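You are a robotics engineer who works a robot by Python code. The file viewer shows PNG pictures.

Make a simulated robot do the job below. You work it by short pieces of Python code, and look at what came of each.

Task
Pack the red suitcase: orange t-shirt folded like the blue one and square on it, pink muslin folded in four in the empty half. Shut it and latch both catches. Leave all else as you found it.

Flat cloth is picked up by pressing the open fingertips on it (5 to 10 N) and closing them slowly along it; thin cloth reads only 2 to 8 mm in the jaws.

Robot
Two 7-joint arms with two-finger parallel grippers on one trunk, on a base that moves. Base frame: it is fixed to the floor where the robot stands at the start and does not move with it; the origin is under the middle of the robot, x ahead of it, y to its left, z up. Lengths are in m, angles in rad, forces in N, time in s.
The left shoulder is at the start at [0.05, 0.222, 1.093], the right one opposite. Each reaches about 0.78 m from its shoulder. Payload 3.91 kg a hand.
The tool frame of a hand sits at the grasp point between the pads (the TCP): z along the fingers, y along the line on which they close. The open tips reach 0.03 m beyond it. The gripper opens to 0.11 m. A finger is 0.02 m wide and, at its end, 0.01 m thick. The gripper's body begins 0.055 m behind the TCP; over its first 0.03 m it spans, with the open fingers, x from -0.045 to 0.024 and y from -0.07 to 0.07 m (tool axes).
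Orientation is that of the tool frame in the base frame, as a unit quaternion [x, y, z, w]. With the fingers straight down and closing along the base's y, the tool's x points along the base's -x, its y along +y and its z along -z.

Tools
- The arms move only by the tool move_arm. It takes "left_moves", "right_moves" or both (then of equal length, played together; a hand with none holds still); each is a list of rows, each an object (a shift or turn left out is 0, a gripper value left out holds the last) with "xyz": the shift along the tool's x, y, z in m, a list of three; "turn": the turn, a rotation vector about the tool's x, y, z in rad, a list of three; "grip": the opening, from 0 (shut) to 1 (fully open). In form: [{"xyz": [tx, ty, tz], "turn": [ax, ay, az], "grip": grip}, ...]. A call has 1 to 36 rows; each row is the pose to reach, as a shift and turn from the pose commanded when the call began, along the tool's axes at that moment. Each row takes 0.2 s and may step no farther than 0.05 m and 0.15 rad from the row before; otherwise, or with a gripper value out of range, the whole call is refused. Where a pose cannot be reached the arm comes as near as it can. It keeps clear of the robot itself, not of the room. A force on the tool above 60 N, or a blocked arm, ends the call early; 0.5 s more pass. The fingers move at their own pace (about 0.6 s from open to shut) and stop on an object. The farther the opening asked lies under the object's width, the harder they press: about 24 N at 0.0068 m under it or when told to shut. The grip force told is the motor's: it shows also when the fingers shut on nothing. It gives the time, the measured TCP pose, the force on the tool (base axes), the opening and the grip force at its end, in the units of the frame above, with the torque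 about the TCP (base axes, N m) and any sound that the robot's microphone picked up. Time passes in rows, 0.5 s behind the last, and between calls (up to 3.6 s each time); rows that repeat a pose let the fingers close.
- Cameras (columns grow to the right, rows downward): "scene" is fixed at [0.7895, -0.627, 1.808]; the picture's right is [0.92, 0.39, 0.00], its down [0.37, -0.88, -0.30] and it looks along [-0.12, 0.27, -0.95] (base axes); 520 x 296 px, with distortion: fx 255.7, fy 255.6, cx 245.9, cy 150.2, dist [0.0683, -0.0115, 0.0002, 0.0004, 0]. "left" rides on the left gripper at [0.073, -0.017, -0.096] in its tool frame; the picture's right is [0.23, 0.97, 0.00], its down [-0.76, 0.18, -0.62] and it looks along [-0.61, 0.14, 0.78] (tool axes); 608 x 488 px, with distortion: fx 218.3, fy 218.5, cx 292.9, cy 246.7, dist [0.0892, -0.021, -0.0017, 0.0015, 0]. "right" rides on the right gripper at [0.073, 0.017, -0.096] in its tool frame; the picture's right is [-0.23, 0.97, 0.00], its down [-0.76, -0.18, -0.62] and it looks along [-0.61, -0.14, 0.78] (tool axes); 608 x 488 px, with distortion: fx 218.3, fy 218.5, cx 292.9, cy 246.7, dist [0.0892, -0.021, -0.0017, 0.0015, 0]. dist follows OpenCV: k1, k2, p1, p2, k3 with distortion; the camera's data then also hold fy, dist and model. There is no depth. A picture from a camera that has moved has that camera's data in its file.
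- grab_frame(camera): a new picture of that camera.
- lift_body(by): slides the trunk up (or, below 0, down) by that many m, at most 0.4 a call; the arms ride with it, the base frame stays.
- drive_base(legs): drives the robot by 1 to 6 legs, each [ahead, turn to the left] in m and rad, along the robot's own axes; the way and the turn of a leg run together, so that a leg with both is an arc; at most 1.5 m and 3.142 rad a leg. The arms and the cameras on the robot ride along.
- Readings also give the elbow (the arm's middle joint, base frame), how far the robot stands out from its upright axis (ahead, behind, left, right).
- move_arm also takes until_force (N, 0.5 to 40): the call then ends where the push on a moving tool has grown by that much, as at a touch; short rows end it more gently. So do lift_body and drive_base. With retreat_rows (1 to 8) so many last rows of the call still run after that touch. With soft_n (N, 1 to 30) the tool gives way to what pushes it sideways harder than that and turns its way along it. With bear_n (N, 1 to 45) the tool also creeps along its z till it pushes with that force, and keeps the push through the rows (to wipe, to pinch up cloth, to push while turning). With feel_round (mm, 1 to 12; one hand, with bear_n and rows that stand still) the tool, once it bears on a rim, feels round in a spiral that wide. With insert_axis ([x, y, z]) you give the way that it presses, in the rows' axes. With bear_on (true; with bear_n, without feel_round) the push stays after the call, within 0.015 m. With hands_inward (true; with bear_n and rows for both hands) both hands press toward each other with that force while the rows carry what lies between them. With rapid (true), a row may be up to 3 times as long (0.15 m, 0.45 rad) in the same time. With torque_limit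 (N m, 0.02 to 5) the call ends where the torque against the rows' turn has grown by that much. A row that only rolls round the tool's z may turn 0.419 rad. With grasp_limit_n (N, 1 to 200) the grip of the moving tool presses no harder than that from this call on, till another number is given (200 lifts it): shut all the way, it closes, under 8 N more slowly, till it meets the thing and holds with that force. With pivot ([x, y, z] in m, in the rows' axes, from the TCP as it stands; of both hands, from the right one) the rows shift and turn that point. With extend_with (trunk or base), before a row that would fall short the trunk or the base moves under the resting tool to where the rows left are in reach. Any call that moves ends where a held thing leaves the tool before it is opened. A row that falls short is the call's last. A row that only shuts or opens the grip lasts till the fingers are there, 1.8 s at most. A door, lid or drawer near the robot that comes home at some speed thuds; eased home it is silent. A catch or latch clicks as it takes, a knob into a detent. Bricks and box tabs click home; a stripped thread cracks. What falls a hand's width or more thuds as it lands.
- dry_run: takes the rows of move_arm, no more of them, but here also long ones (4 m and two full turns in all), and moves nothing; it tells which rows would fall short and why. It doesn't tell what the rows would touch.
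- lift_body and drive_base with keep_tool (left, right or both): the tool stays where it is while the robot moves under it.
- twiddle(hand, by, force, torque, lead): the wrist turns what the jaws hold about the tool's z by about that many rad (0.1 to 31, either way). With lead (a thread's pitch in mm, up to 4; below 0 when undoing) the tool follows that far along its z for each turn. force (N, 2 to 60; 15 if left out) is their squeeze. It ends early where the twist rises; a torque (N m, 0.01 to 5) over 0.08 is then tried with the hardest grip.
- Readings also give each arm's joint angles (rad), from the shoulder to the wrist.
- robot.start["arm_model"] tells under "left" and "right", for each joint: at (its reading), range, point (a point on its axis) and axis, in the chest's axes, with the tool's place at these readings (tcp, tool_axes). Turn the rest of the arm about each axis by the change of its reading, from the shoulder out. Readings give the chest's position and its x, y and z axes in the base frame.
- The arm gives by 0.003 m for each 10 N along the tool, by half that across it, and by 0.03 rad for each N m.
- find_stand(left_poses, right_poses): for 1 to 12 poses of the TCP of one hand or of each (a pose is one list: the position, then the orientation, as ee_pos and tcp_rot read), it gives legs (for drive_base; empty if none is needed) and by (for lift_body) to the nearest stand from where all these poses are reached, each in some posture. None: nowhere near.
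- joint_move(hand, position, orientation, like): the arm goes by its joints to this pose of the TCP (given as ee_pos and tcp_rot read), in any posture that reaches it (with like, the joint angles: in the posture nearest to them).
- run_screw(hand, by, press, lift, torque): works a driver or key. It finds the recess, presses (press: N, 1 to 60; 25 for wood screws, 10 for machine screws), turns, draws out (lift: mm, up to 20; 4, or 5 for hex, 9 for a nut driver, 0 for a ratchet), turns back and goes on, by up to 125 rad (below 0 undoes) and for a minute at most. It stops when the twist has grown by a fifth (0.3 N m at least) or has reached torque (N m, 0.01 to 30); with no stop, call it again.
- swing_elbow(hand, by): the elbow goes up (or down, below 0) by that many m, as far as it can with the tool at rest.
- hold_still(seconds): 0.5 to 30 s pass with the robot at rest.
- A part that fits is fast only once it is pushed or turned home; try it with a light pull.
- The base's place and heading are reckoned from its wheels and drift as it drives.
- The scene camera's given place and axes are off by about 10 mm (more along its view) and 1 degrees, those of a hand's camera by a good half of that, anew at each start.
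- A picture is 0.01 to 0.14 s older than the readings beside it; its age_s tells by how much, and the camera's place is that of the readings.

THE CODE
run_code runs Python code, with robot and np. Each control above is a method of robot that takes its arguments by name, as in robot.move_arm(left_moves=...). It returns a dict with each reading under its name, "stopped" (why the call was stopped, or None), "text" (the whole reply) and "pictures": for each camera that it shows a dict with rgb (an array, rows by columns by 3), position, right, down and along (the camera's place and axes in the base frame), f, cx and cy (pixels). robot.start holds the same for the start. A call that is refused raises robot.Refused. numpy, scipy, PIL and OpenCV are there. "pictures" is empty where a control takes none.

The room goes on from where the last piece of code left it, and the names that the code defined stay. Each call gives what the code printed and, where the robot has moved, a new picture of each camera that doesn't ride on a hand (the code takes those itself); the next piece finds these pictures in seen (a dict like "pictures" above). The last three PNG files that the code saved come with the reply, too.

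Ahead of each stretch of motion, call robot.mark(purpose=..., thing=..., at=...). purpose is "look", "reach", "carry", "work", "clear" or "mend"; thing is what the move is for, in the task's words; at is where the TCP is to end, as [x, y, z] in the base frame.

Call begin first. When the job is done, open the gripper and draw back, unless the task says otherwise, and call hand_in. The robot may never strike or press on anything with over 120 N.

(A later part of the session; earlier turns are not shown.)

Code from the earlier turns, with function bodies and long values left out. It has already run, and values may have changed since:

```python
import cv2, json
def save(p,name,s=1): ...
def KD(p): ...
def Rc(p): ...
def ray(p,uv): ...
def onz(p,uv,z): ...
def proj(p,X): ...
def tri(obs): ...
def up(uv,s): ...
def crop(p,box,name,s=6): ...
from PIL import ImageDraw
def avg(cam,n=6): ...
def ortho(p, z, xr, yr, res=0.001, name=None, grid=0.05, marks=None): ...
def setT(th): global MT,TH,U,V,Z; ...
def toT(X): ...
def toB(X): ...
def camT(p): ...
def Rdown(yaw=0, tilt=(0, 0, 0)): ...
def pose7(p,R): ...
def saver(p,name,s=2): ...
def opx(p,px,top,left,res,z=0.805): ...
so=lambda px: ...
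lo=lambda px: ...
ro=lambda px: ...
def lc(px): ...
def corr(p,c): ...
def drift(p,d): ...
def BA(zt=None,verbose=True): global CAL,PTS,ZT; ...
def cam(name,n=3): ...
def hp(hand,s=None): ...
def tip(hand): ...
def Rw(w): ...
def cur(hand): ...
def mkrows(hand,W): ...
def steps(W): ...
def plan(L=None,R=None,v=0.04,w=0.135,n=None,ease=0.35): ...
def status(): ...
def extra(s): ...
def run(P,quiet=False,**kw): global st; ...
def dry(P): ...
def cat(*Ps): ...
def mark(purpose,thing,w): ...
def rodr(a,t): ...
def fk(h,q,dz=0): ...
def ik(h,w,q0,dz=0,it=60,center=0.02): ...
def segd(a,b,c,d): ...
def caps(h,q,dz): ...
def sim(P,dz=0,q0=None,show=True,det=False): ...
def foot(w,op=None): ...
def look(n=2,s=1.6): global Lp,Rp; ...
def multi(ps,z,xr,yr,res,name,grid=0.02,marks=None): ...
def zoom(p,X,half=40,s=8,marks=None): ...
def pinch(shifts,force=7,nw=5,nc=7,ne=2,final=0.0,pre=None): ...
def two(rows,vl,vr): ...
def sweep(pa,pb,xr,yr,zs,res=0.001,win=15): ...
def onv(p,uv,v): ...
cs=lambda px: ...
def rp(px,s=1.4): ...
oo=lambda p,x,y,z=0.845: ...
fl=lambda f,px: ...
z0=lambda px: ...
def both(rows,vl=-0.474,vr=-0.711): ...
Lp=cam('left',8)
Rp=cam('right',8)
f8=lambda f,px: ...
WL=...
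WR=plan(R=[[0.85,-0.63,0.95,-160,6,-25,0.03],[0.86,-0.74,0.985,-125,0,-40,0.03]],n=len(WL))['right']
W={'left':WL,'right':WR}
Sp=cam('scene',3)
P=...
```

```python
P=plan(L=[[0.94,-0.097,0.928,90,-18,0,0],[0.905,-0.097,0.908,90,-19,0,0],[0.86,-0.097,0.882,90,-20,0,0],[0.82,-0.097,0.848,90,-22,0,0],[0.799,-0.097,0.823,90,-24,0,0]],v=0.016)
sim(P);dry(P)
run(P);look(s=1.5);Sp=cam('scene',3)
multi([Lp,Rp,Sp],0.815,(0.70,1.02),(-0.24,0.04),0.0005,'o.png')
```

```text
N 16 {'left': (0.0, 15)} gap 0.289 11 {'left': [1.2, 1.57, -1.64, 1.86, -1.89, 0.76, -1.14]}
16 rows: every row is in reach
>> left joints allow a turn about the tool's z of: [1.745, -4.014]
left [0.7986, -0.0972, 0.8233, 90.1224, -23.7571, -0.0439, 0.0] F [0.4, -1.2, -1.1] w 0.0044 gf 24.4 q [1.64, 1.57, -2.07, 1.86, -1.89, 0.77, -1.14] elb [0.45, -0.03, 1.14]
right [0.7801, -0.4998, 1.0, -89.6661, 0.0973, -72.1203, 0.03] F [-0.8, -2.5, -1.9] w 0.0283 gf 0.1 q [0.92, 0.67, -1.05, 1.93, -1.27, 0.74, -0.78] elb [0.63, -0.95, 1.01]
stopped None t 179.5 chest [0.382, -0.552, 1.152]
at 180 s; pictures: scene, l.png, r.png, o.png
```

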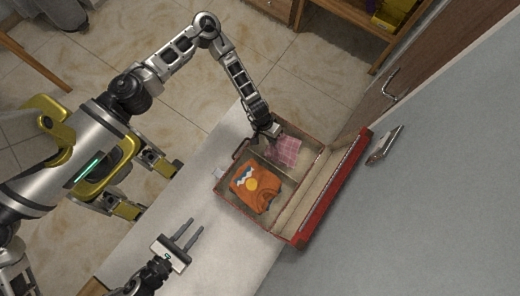

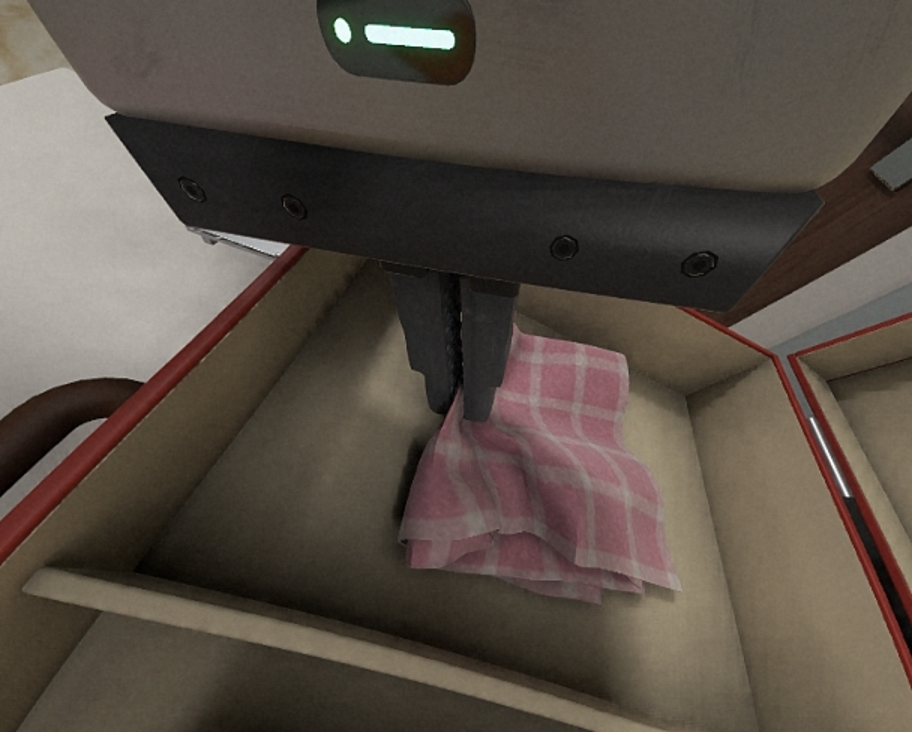

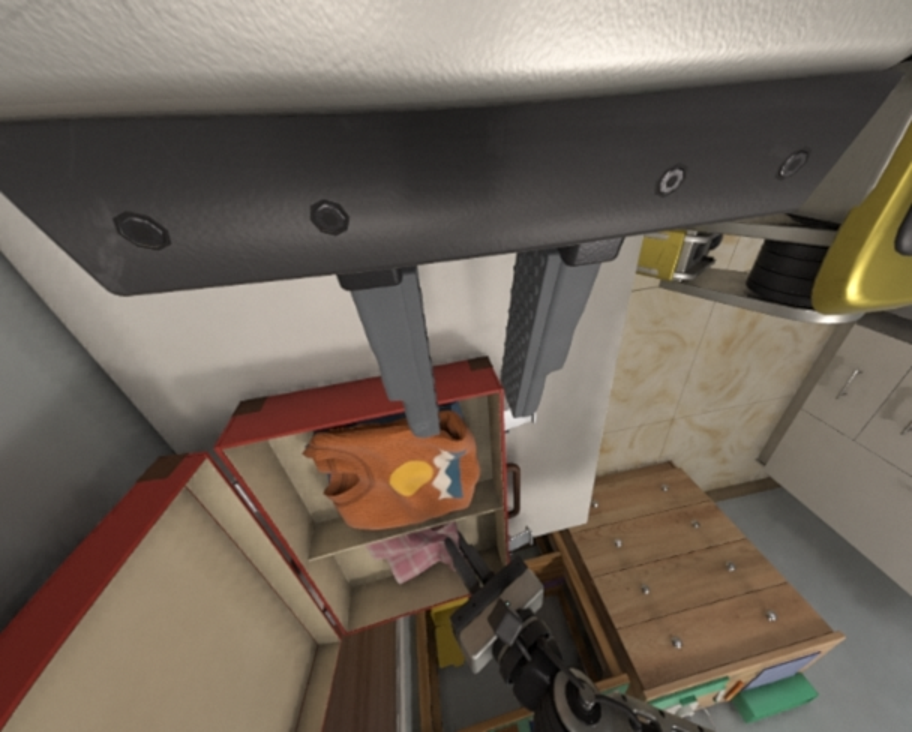

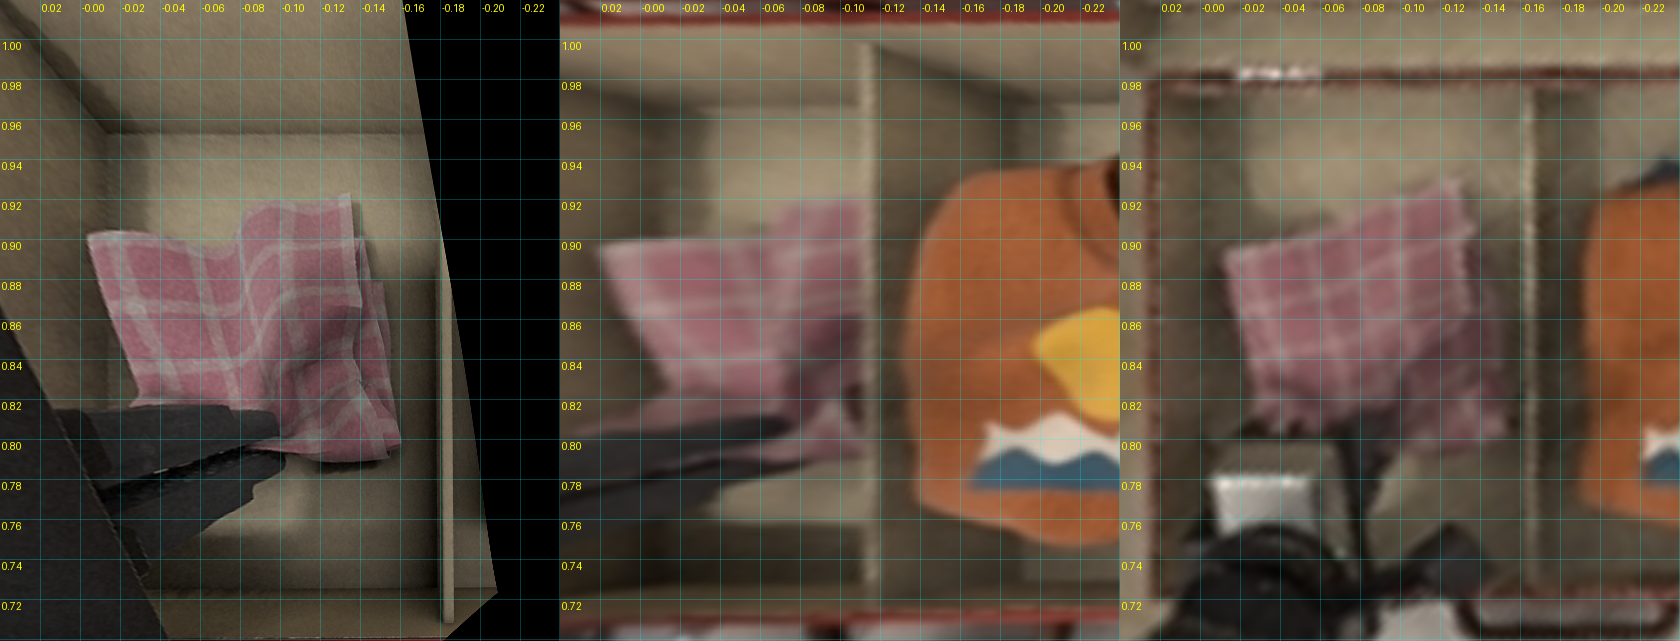

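```python
W=np.array([[0.794,-0.096,0.820,89,-22,0,0.0],[0.793,-0.096,0.819,89,-19,0,0.010],[0.793,-0.096,0.821,89,-15,0,0.02],[0.787,-0.096,0.824,89,-11,0,0.02],[0.779,-0.096,0.828,89,-7,0,0.018],[0.776,-0.096,0.845,89,-6,0,0.018],[0.783,-0.098,0.875,89,-7,0,0.018],[0.80,-0.104,0.905,89,-9,0,0.022],[0.822,-0.11,0.93,89,-11,0,0.028],[0.835,-0.114,0.94,89,-12,0,0.03]])
mark('clear','pink muslin',W[-1])
run({'left':W});look(n=4,s=1.5);Sp=cam('scene',4)
multi([Lp,Rp,Sp],0.82,(0.70,1.02),(-0.24,0.04),0.0005,'o.png')
```

```text
>> left joints allow a turn about the tool's z of: [1.745, -4.189]
left [0.8348, -0.114, 0.9407, 89.0231, -12.1251, 0.2613, 0.03] F [-0.7, -1.3, -0.2] w 0.0285 gf 0.0 q [1.85, 1.39, -1.88, 1.7, -1.59, 1.32, -1.26] elb [0.51, -0.04, 1.17]
right [0.7801, -0.4999, 1.0005, -89.6661, 0.0973, -72.1203, 0.03] F [-0.9, -2.2, -3.1] w 0.0283 gf 0.1 q [0.91, 0.67, -1.05, 1.93, -1.27, 0.74, -0.79] elb [0.63, -0.95, 1.01]
stopped None t 182.1 chest [0.382, -0.552, 1.154]
at 182 s; pictures: scene, l.png, r.png, o.png
```

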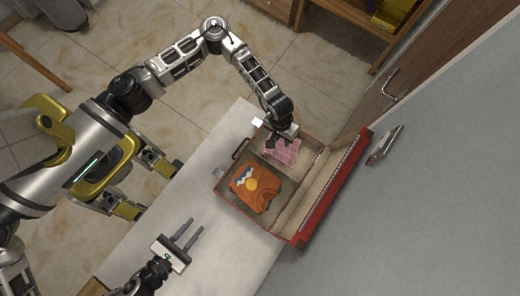

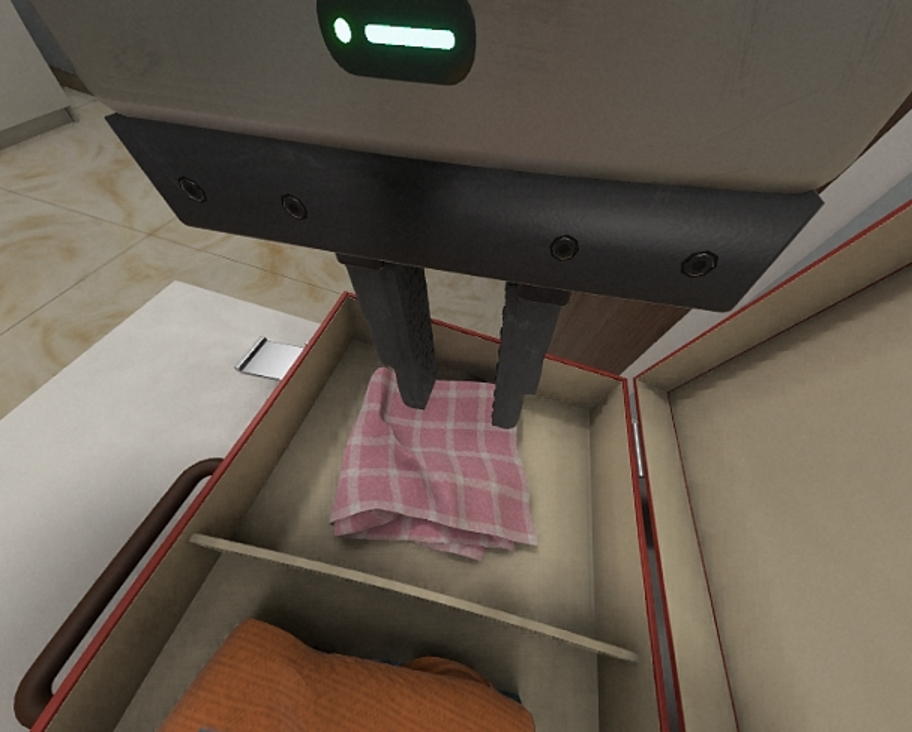

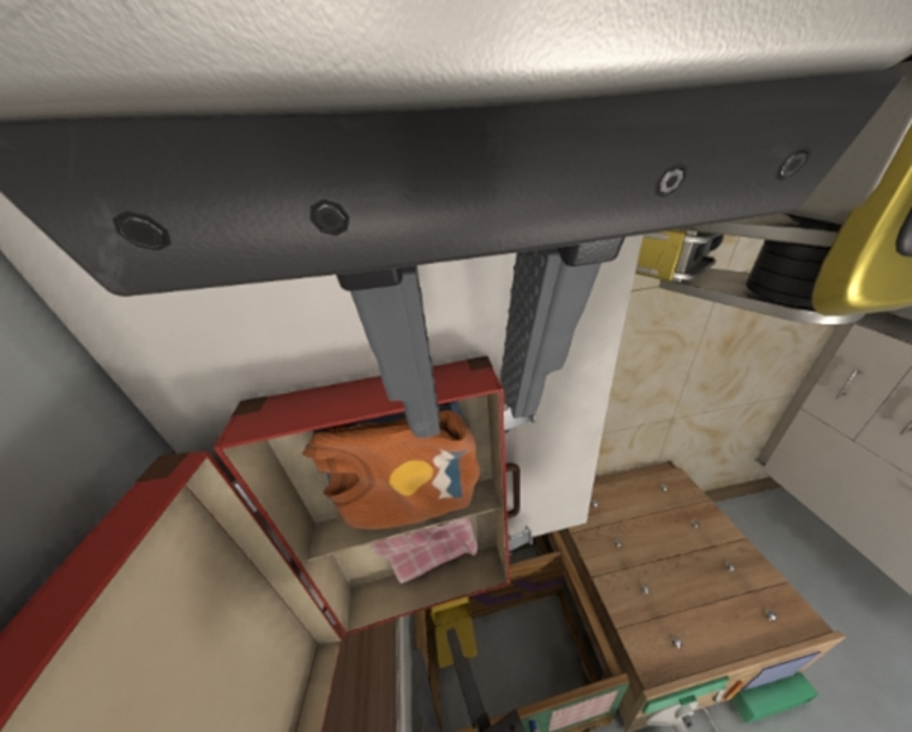

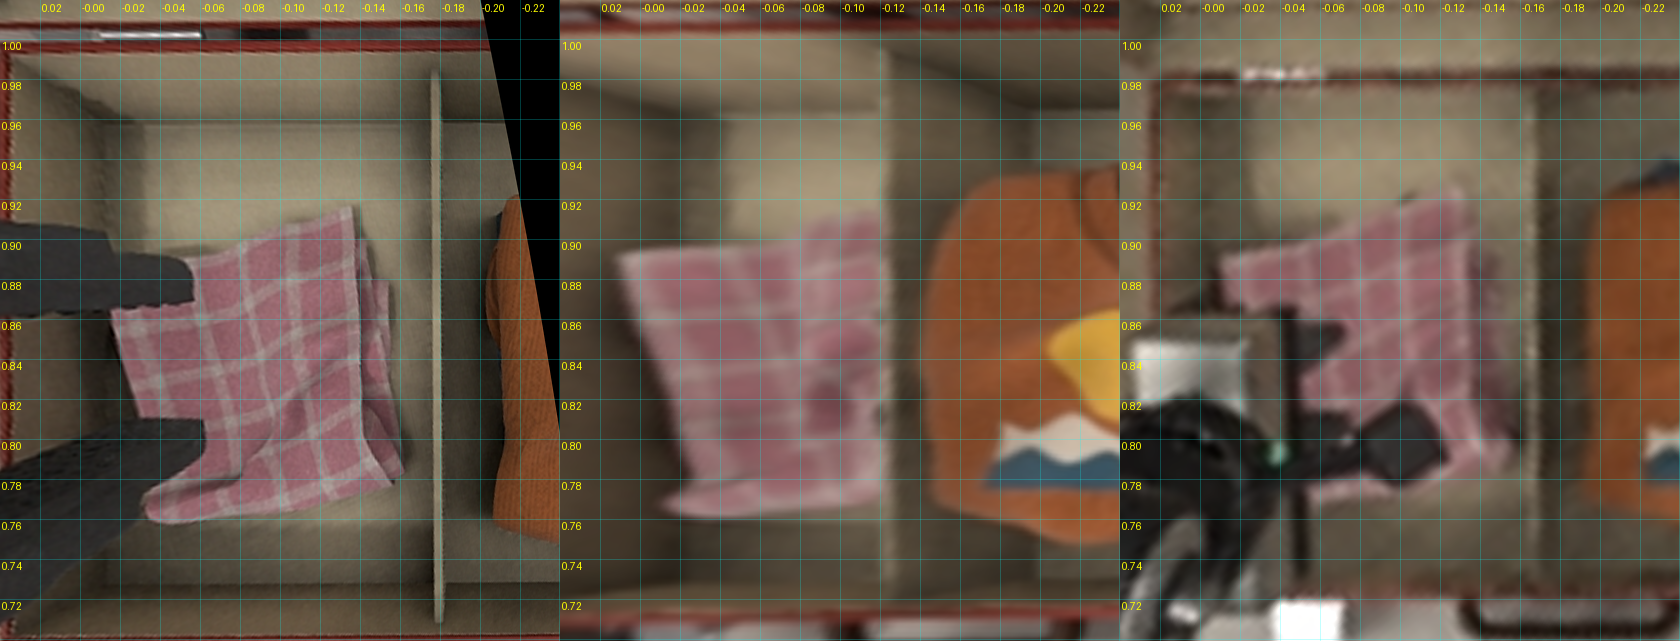

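```python
print(cur('left'),cur('right'))
look(4,2)
Sp=cam('scene',6)
from PIL import Image
Image.fromarray(np.clip(Sp['rgb'],0,255).astype(np.uint8)).resize((1560,888),Image.LANCZOS).save('s.png')
```

```text
[  0.8348  -0.114    0.9407  89.0231 -12.1251   0.2613   0.03  ] [  0.7801  -0.4999   1.0005 -89.6661   0.0973 -72.1203   0.03  ]
at 182 s; pictures: l.png, r.png, s.png
```

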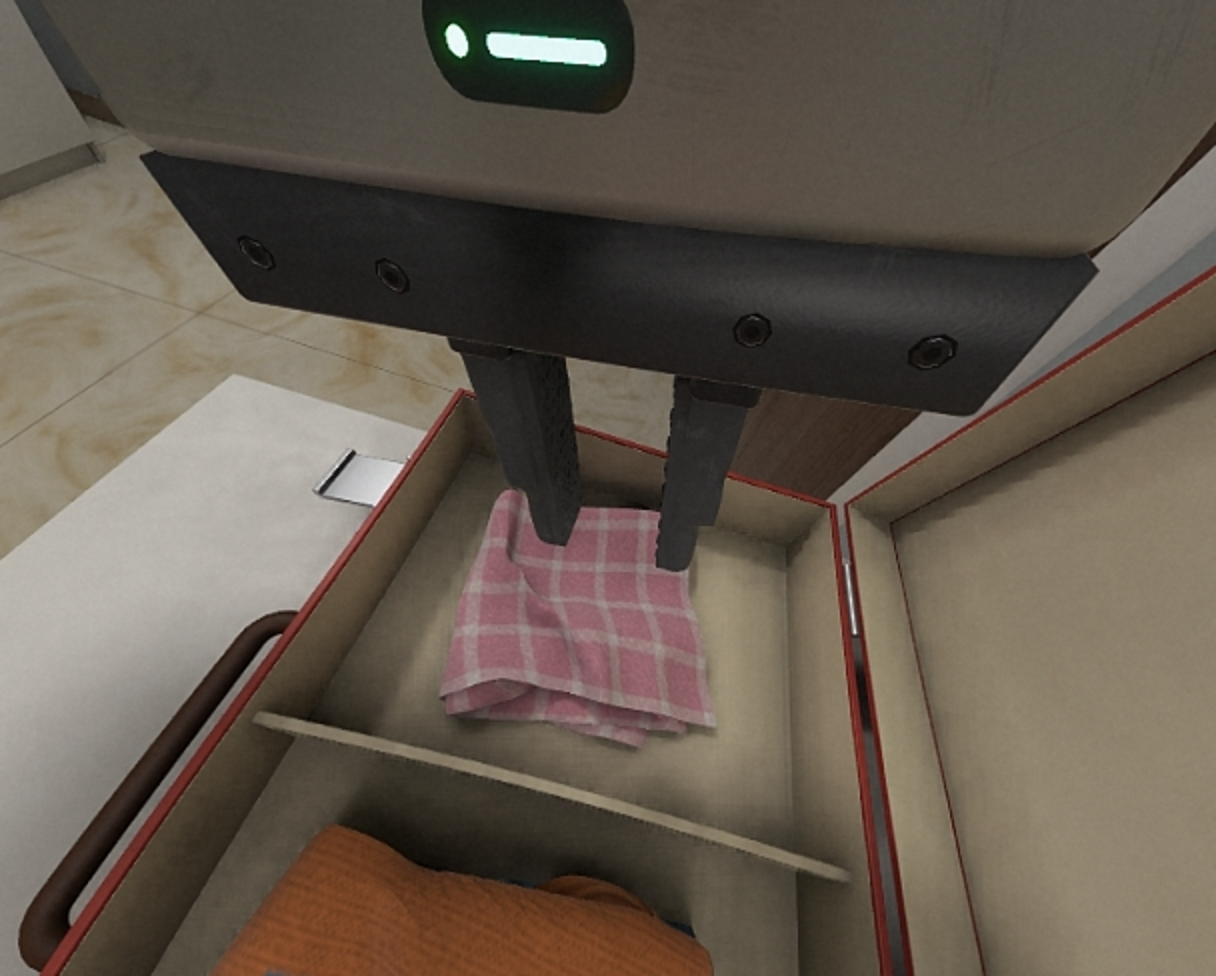

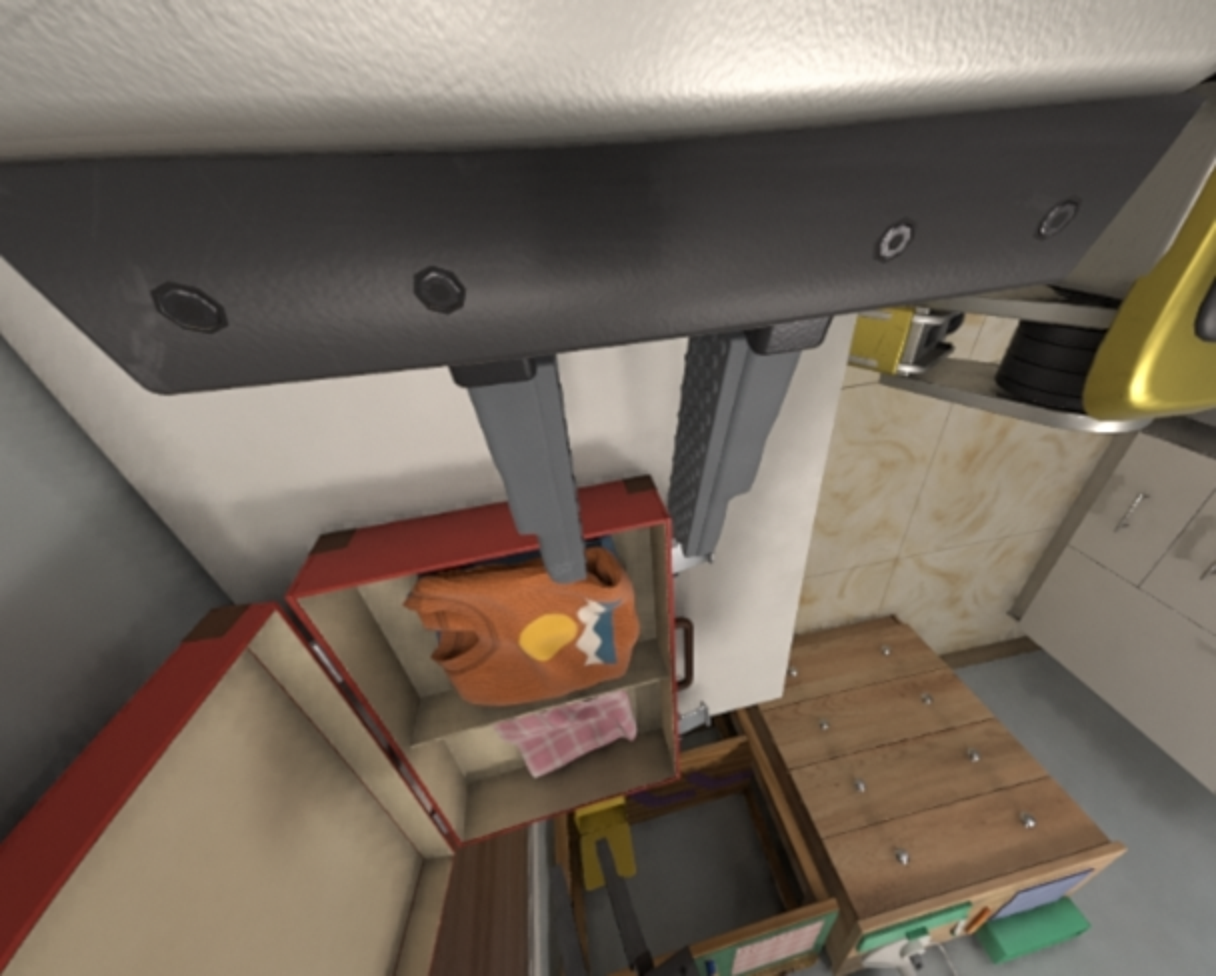

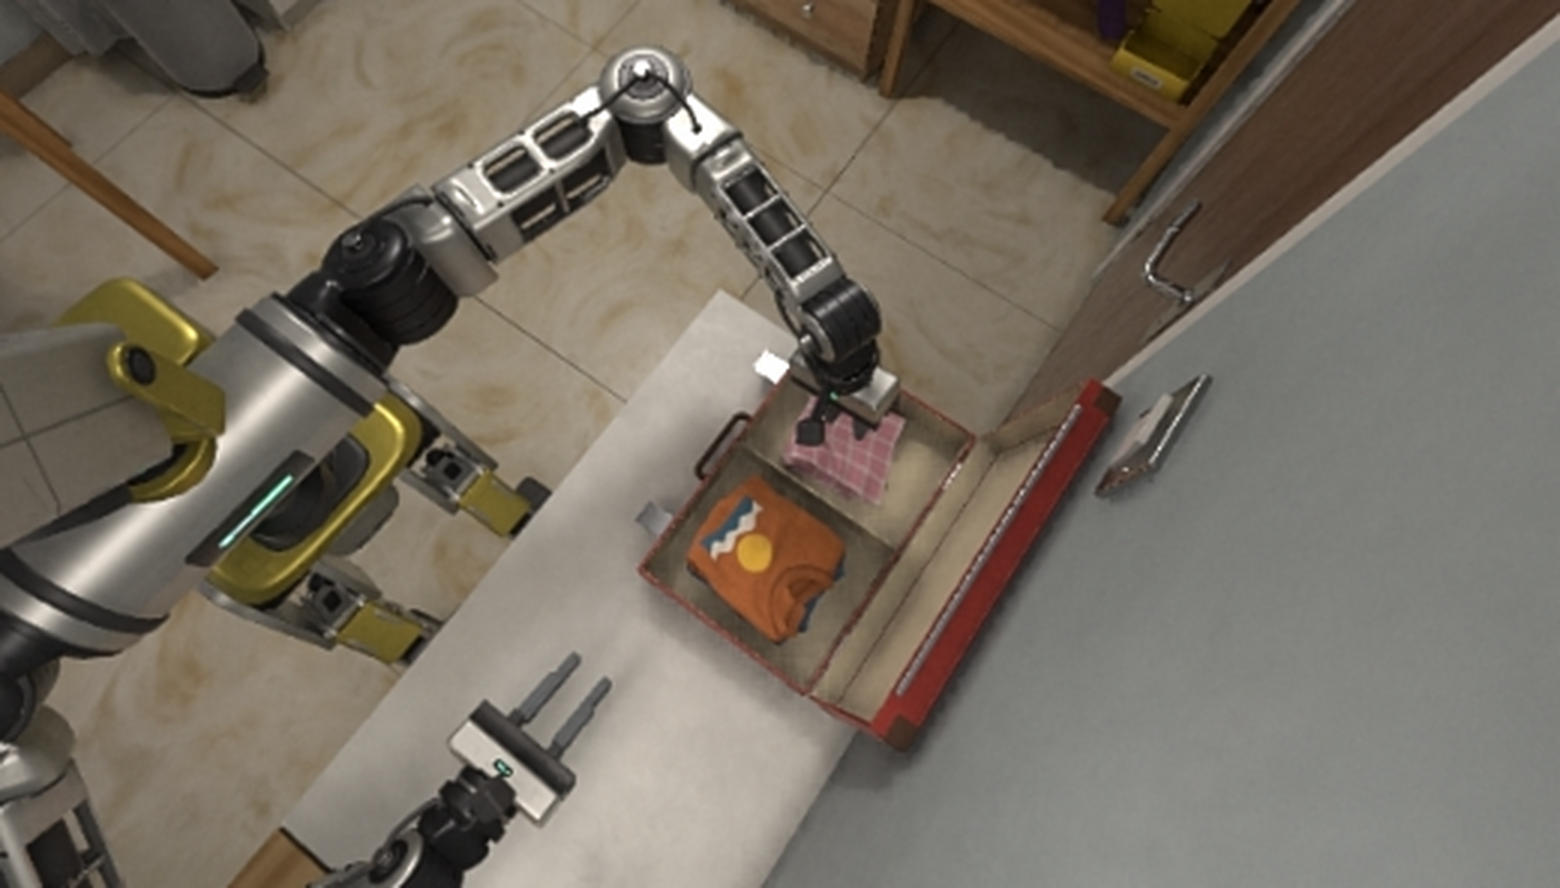

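```python
am=robot.start['arm_model']['left']
print(am if not isinstance(am,dict) else {k:(v if k!='joints' else [(j['range'],np.round(j['point'],3).tolist(),np.round(j['axis'],2).tolist()) for j in v]) for k,v in am.items()})
Sp=cam('scene',24)
a,fa=zoom(Sp,[1.03,-0.36,1.12],24,16);b,fb=zoom(Sp,[1.03,-0.03,1.12],24,16)
Image.fromarray(np.hstack([a,b])).save('z.png')
status()
```

```text
{'at': [1.91532, 0.12165, -1.63607, 1.52158, -1.22871, 1.56608, -1.75144], 'range': [[-1.15192, 2.96706], [-0.40143, 2.56563], [-2.56563, 2.56563], [0.03491, 2.51327], [-2.86234, 2.86234], [-2.00713, 2.00713], [-3.00197, 3.00197]], 'point': [[0.05, 0.1578, 0.0], [0.05, 0.2222, 0.0], [0.1334, 0.2331, 0.0299], [0.3308, 0.2385, 0.0994], [0.366, 0.1513, 0.1057], [0.4016, -0.0413, 0.105], [0.4017, -0.0413, 0.05]], 'axis': [[0.0, -1.0, 0.0], [-0.3378, 0.0, 0.9412], [-0.9343, -0.1213, -0.3353], [0.3296, 0.0647, -0.9419], [-0.1817, 0.9833, 0.0039], [0.9834, 0.1817, 0.0005], [-0.0006, 0.0007, 1.0]], 'slides': [False, False, False, False, False, False, False], 'tcp': [0.4017, -0.0414, -0.085], 'tool_axes': [[-1.0, -0.0021, -0.0006], [-0.0021, 1.0, -0.0007], [0.0006, -0.0007, -1.0]]}
left [0.8348, -0.114, 0.9407, 89.0231, -12.1251, 0.2613, 0.03] F [-0.7, -1.3, -0.2] w 0.0285 gf 0.0 q [1.85, 1.39, -1.88, 1.7, -1.59, 1.32, -1.26] elb [0.51, -0.04, 1.17]
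right [0.7801, -0.4999, 1.0005, -89.6661, 0.0973, -72.1203, 0.03] F [-0.9, -2.2, -3.1] w 0.0283 gf 0.1 q [0.91, 0.67, -1.05, 1.93, -1.27, 0.74, -0.79] elb [0.63, -0.95, 1.01]
stopped None t 182.1 chest [0.382, -0.552, 1.154]
at 182 s; pictures: z.png
```

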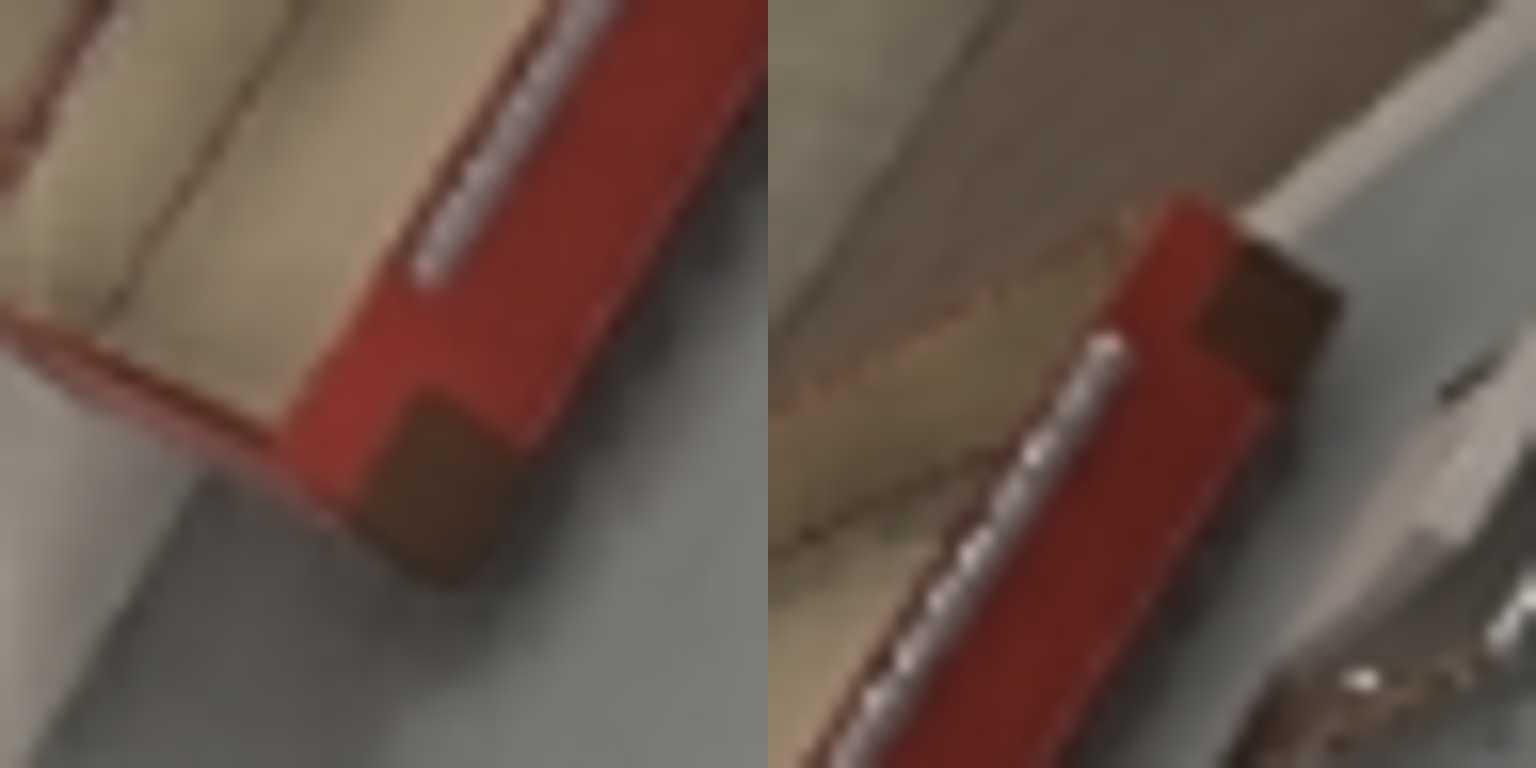

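```python
Rp=cam('right',10);Lp=cam('left',8)
def orthov(p,v,ur,zr,res=0.0004,name=None,grid=0.02,marks=None,polys=None):
    us=np.arange(ur[0],ur[1],res);zs=np.arange(zr[1],zr[0],-res)
    Z,U=np.meshgrid(zs,us,indexing='ij');P=np.stack([U,np.full_like(U,v),Z],-1).reshape(-1,3)
    C=(P-p['position'])@Rc(p).T;K,D=KD(p)
    x=C[:,0]/C[:,2];y=C[:,1]/C[:,2];r2=x*x+y*y;k=1+D[0]*r2+D[1]*r2*r2
    a=K[0,0]*(x*k+2*D[2]*x*y+D[3]*(r2+2*x*x))+K[0,2]; b=K[1,1]*(y*k+D[2]*(r2+2*y*y)+2*D[3]*x*y)+K[1,2]
    bad=(C[:,2]<=0)|(r2>3.6);a[bad]=-10;b[bad]=-10
    out=cv2.remap(p['rgb'],a.reshape(U.shape).astype(np.float32),b.reshape(U.shape).astype(np.float32),cv2.INTER_CUBIC)
    im=Image.fromarray(out);d=ImageDraw.Draw(im,'RGBA')
    if grid:
        for g in np.arange(np.ceil(ur[0]/grid)*grid,ur[1],grid):
            xx=(g-ur[0])/res;d.line([(xx,0),(xx,im.height)],fill=(0,255,255,50));d.text((xx+2,2),'%.3f'%g,fill=(255,255,0,255))
        for g in np.arange(np.ceil(zr[0]/grid)*grid,zr[1],grid):
            yy=(zr[1]-g)/res;d.line([(0,yy),(im.width,yy)],fill=(0,255,255,50));d.text((2,yy),'%.3f'%g,fill=(255,255,0,255))
    for pl in (polys or []):d.line([((m[0]-ur[0])/res,(zr[1]-m[1])/res) for m in pl],fill=(0,255,0,160))
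    if name:im.save(name)
    return np.array(im)
orthov(Rp,-0.39,(0.66,1.10),(0.78,1.14),0.0004,'a.png')
ortho(Rp,0.802,(0.66,1.12),(-0.62,-0.3),0.0005,'b.png',0.02)
print(Rp['position'],Lp['position'])
```

```text
[ 0.7976 -0.5959  1.1057] [ 0.8259 -0.1894  1.0723]
at 182 s; pictures: a.png, b.png
```

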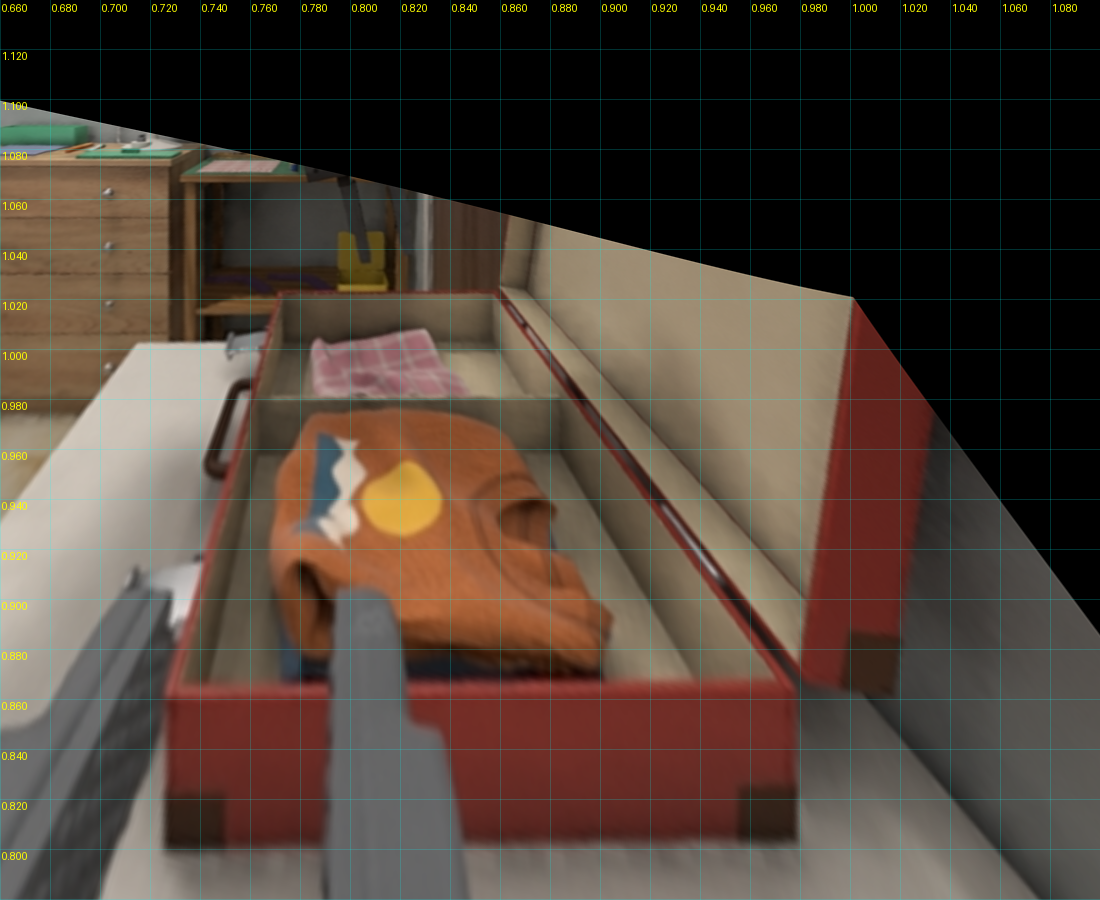

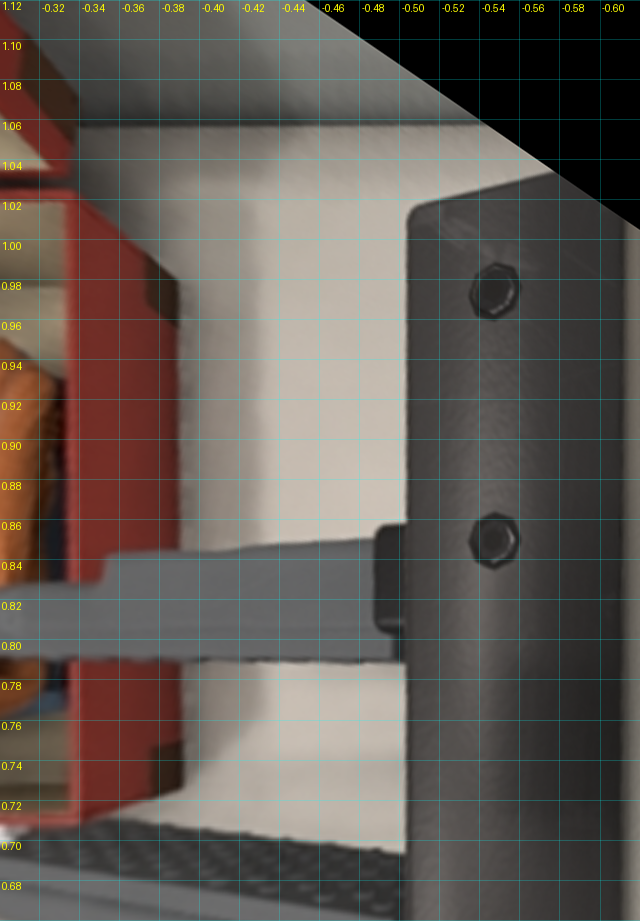

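```python
H=np.array([0.980,0.8665]);LL=0.253;DD=0.035
def lidpt(th,r,n):
    t=np.radians(th);return H+r*np.array([-np.cos(t),np.sin(t)])+n*np.array([np.sin(t),np.cos(t)])
def cage(th,beta,v,depth=0.007,cl=0.003,lv=0):
    b=np.radians(beta);d=np.array([np.cos(b),-np.sin(b)]);c=np.array([np.sin(b),np.cos(b)])
    Pn=np.array([lidpt(th,LL-0.004,0),lidpt(th,LL,0),lidpt(th,LL+0.004,0.004),lidpt(th,LL,DD)])
    A=Pn@d;B=Pn@c;a=max(A[1],A[3])+depth;lo=B.min()-cl;hi=B.max()+cl
    p=a*d+(lo+hi)/2*c
    return [p[0],v,p[1],90,-(90-beta),lv,hi-lo]
for v in(-0.19,-0.12):
  for be in(45,55):
    pre=np.array(cage(98,be,v,depth=-0.048,cl=0.005));print(np.round(pre,3))
    P0=plan(L=[[0.87,v+0.02,1.06,90,-25,0,0.034],pre]);q=sim(P0)
    W=np.array([cage(t,be,v) for t in np.linspace(98,3,20)]);q=sim({'left':W},q0=q,det=(be==45 and v==-0.19))
    dry({'left':np.vstack([P0['left'][::2],W])})
print(np.round(W,3))
```

```text
[  1.007  -0.19    1.138  90.    -45.      0.      0.034]
N 8 {'left': (0.0, 3)} gap 0.271 2 {'left': [1.87, 1.04, -1.54, 1.47, -1.79, 1.16, -1.09]}
0 [0.306 4.    5.   ] ('l', 0.0, [1.78, 0.95, -1.56, 1.32, -1.81, 1.05, -1.13], [0.62, -0.1, 1.19])
1 [0.299 4.    5.   ] ('l', 0.0, [1.8, 1.02, -1.55, 1.43, -1.83, 1.08, -1.08], [0.61, -0.09, 1.19])
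2 [0.291 4.    5.   ] ('l', 0.0, [1.81, 1.09, -1.54, 1.54, -1.84, 1.11, -1.04], [0.59, -0.08, 1.19])
3 [0.284 4.    5.   ] ('l', 0.0, [1.81, 1.15, -1.53, 1.65, -1.85, 1.14, -1.01], [0.57, -0.07, 1.19])
4 [0.277 4.    5.   ] ('l', 0.0, [1.81, 1.22, -1.52, 1.75, -1.86, 1.16, -0.98], [0.55, -0.06, 1.18])
5 [0.271 4.    5.   ] ('l', 0.0, [1.81, 1.29, -1.5, 1.85, -1.86, 1.18, -0.95], [0.54, -0.05, 1.18])
6 [0.265 4.    5.   ] ('l', 0.0, [1.8, 1.35, -1.49, 1.94, -1.87, 1.19, -0.92], [0.52, -0.04, 1.17])
7 [0.259 4.    5.   ] ('l', 0.0, [1.78, 1.42, -1.48, 2.03, -1.88, 1.19, -0.9], [0.5, -0.04, 1.17])
8 [0.254 4.    5.   ] ('l', 0.0, [1.77, 1.49, -1.47, 2.11, -1.88, 1.19, -0.88], [0.48, -0.04, 1.16])
9 [0.25 4.   5.  ] ('l', 0.0, [1.74, 1.56, -1.46, 2.19, -1.89, 1.17, -0.86], [0.46, -0.03, 1.16])
10 [0.246 4.    5.   ] ('l', 0.0, [1.71, 1.63, -1.46, 2.27, -1.91, 1.15, -0.85], [0.44, -0.03, 1.16])
11 [0.242 4.    5.   ] ('l', 0.0, [1.68, 1.7, -1.47, 2.33, -1.94, 1.11, -0.84], [0.42, -0.03, 1.15])
12 [0.238 4.    5.   ] ('l', 0.0, [1.63, 1.76, -1.49, 2.39, -1.99, 1.06, -0.82], [0.4, -0.03, 1.15])
13 [0.235 4.    5.   ] ('l', 0.0, [1.58, 1.81, -1.52, 2.43, -2.05, 1.0, -0.79], [0.39, -0.04, 1.15])
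14 [0.232 4.    5.   ] ('l', 0.0, [1.53, 1.86, -1.57, 2.47, -2.13, 0.93, -0.76], [0.37, -0.04, 1.16])
15 [0.23 4.   5.  ] ('l', 0.0, [1.48, 1.89, -1.63, 2.49, -2.23, 0.86, -0.72], [0.36, -0.04, 1.16])
16 [0.23 4.   5.  ] ('l', 0.002, [1.42, 1.9, -1.68, 2.49, -2.34, 0.79, -0.66], [0.36, -0.04, 1.16])
17 [0.23 4.   5.  ] ('l', 0.001, [1.38, 1.9, -1.76, 2.49, -2.49, 0.74, -0.58], [0.36, -0.04, 1.17])
18 [0.231 4.    5.   ] ('l', 0.0, [1.38, 1.89, -1.86, 2.48, -2.64, 0.7, -0.48], [0.36, -0.04, 1.16])
19 [0.233 4.    5.   ] ('l', 0.0, [1.38, 1.86, -1.97, 2.45, -2.79, 0.67, -0.38], [0.37, -0.04, 1.16])
N 20 {'left': (0.0019, 16)} gap 0.23 17 {'left': [1.38, 1.86, -1.97, 2.45, -2.79, 0.67, -0.38]}
24 rows: every row is in reach
[  1.011  -0.19    1.143  90.    -35.      0.      0.038]
N 9 {'left': (0.0, 4)} gap 0.27 2 {'left': [1.92, 0.9, -1.55, 1.23, -1.67, 1.35, -1.22]}
N 20 {'left': (0.0001, 19)} gap 0.223 17 {'left': [1.32, 1.79, -1.78, 2.41, -2.41, 0.8, -0.61]}
25 rows: every row is in reach
[  1.007  -0.12    1.138  90.    -45.      0.      0.034]
N 8 {'left': (0.0, 2)} gap 0.29 0 {'left': [1.86, 1.1, -1.53, 1.32, -1.7, 1.14, -1.32]}
N 20 {'left': (0.0001, 19)} gap 0.293 16 {'left': [1.47, 1.99, -1.97, 2.27, -2.41, 0.47, -0.84]}
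24 rows: every row is in reach
[  1.011  -0.12    1.143  90.    -35.      0.      0.038]
N 8 {'left': (0.0, 3)} gap 0.29 0 {'left': [1.91, 0.94, -1.54, 1.06, -1.62, 1.33, -1.44]}
N 20 {'left': (0.0, 19)} gap 0.288 17 {'left': [1.36, 1.91, -1.78, 2.24, -2.12, 0.65, -0.99]}
24 rows: every row is in reach
[[  1.042  -0.12    1.098  90.    -35.      0.      0.034]
 [  1.02   -0.12    1.103  90.    -35.      0.      0.036]
 [  0.997  -0.12    1.106  90.    -35.      0.      0.038]
 [  0.974  -0.12    1.107  90.    -35.      0.      0.039]
 [  0.952  -0.12    1.106  90.    -35.      0.      0.04 ]
 [  0.929  -0.12    1.103  90.    -35.      0.      0.041]
 [  0.907  -0.12    1.098  90.    -35.      0.      0.041]
 [  0.886  -0.12    1.092  90.    -35.      0.      0.041]
 [  0.865  -0.12    1.084  90.    -35.      0.      0.041]
 [  0.846  -0.12    1.073  90.    -35.      0.      0.041]
 [  0.829  -0.12    1.059  90.    -35.      0.      0.041]
 [  0.813  -0.12    1.043  90.    -35.      0.      0.04 ]
 [  0.798  -0.12    1.026  90.    -35.      0.      0.039]
 [  0.785  -0.12    1.008  90.    -35.      0.      0.038]
 [  0.773  -0.12    0.988  90.    -35.      0.      0.037]
 [  0.763  -0.12    0.968  90.    -35.      0.      0.036]
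 [  0.755  -0.12    0.947  90.    -35.      0.      0.034]
 [  0.748  -0.12    0.925  90.    -35.      0.      0.032]
 [  0.743  -0.12    0.903  90.    -35.      0.      0.03 ]
 [  0.74   -0.12    0.88   90.    -35.      0.      0.028]]
at 182 s; pictures: scene
```

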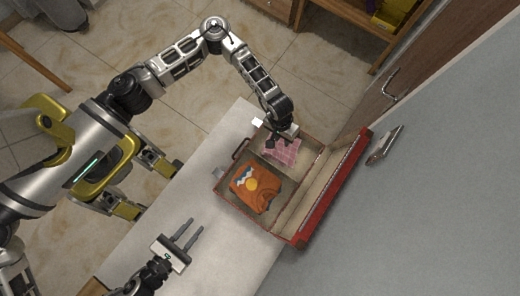

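```python
a=ortho(Lp,0.818,(0.72,0.99),(-0.22,0.01),0.0004,'a.png',0.02)
b=ortho(Sp,0.83,(0.70,1.0),(-0.40,0.01),0.0004,'b.png',0.05)
```

```text
at 182 s; pictures: a.png, b.png
```

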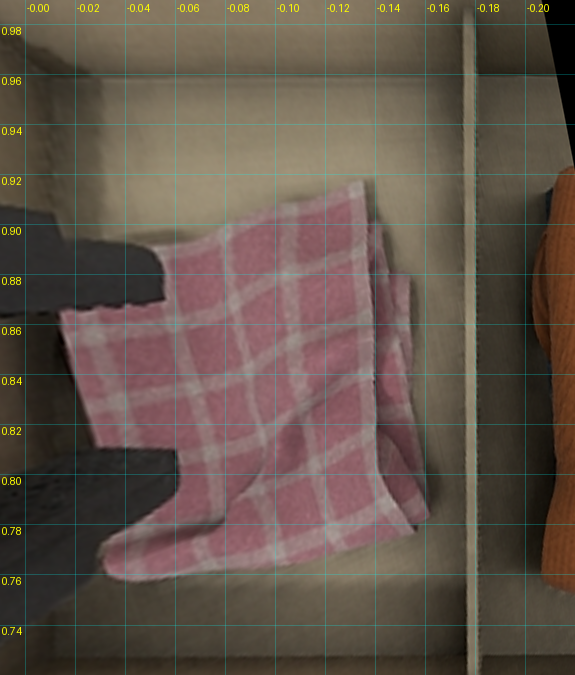

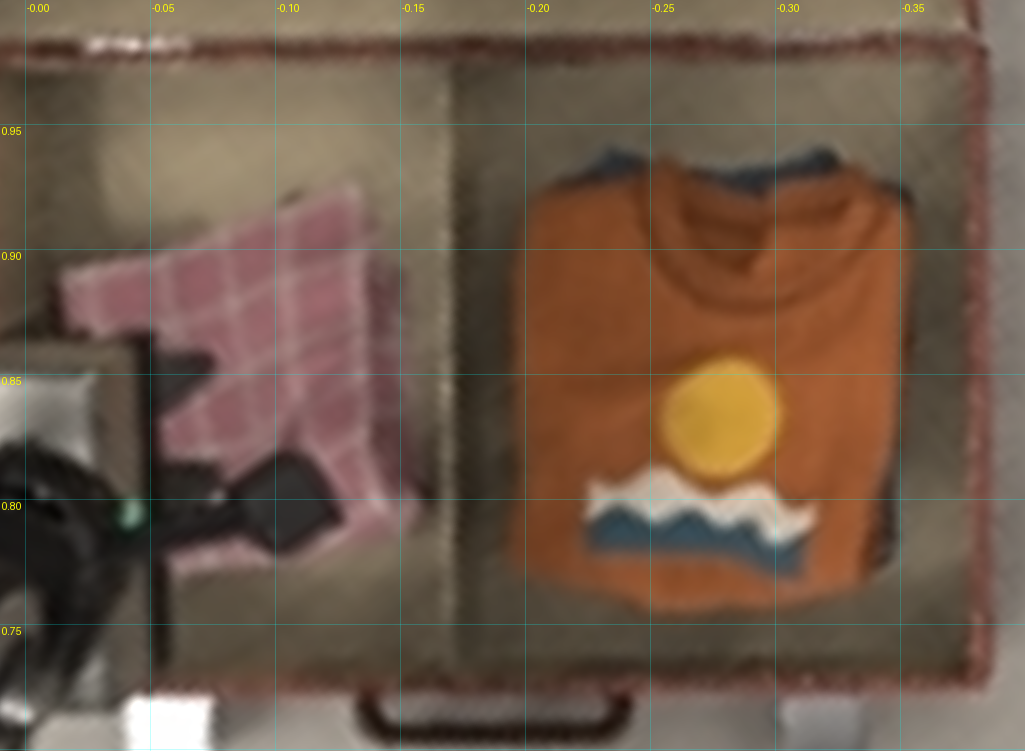

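```python
def cage(th,beta,v,depth=0.007,cl=0.003,lv=0):
    b=np.radians(beta);d=np.array([np.cos(b),-np.sin(b)]);c=np.array([np.sin(b),np.cos(b)]);ph=np.radians(th-beta)
    Pn=np.array([lidpt(th,LL-0.004,0),lidpt(th,LL,0),lidpt(th,LL+0.004,0.004),lidpt(th,LL,DD)])
    A=Pn@d;B=Pn@c;a=max(A[1],A[3])+depth;lo=B.min();hi=B.max()
    if ph<0:hi=B[3]+(a-A[3])*np.tan(-ph)
    lo-=cl;hi+=cl
    p=a*d+(lo+hi)/2*c
    return [p[0],v,p[1],90,-(90-beta),lv,hi-lo]
VL=-0.13
pre=np.array(cage(98,45,VL,depth=-0.045,cl=0.006));print(pre)
P=plan(L=[[0.875,-0.12,1.06,90,-26,0,0.035],pre]);sim(P)
mark('reach','lid of the red suitcase',pre);run(P)
Lp=cam('left',8);saver(Lp,'l.png',2)
```

```text
[  1.0095  -0.13     1.1354  90.     -45.       0.       0.0363]
N 8 {'left': (0.0, 2)} gap 0.286 0 {'left': [1.86, 1.09, -1.53, 1.34, -1.72, 1.13, -1.29]}
>> left joints allow a turn about the tool's z of: [1.571, -4.189]
left [1.0098, -0.1311, 1.1347, 89.7694, -44.6084, 0.0921, 0.0363] F [-0.5, -0.9, -1.3] w 0.0354 gf 0.1 q [1.98, 1.08, -1.71, 1.33, -1.64, 1.08, -1.29] elb [0.58, -0.08, 1.21]
right [0.7803, -0.5001, 1.0005, -89.6661, -0.0746, -72.1365, 0.03] F [-0.6, -1.4, -3.0] w 0.0283 gf 0.1 q [0.92, 0.67, -1.05, 1.93, -1.27, 0.74, -0.78] elb [0.63, -0.95, 1.01]
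stopped None t 184.2 chest [0.382, -0.552, 1.152]
at 184 s; pictures: scene, l.png
```

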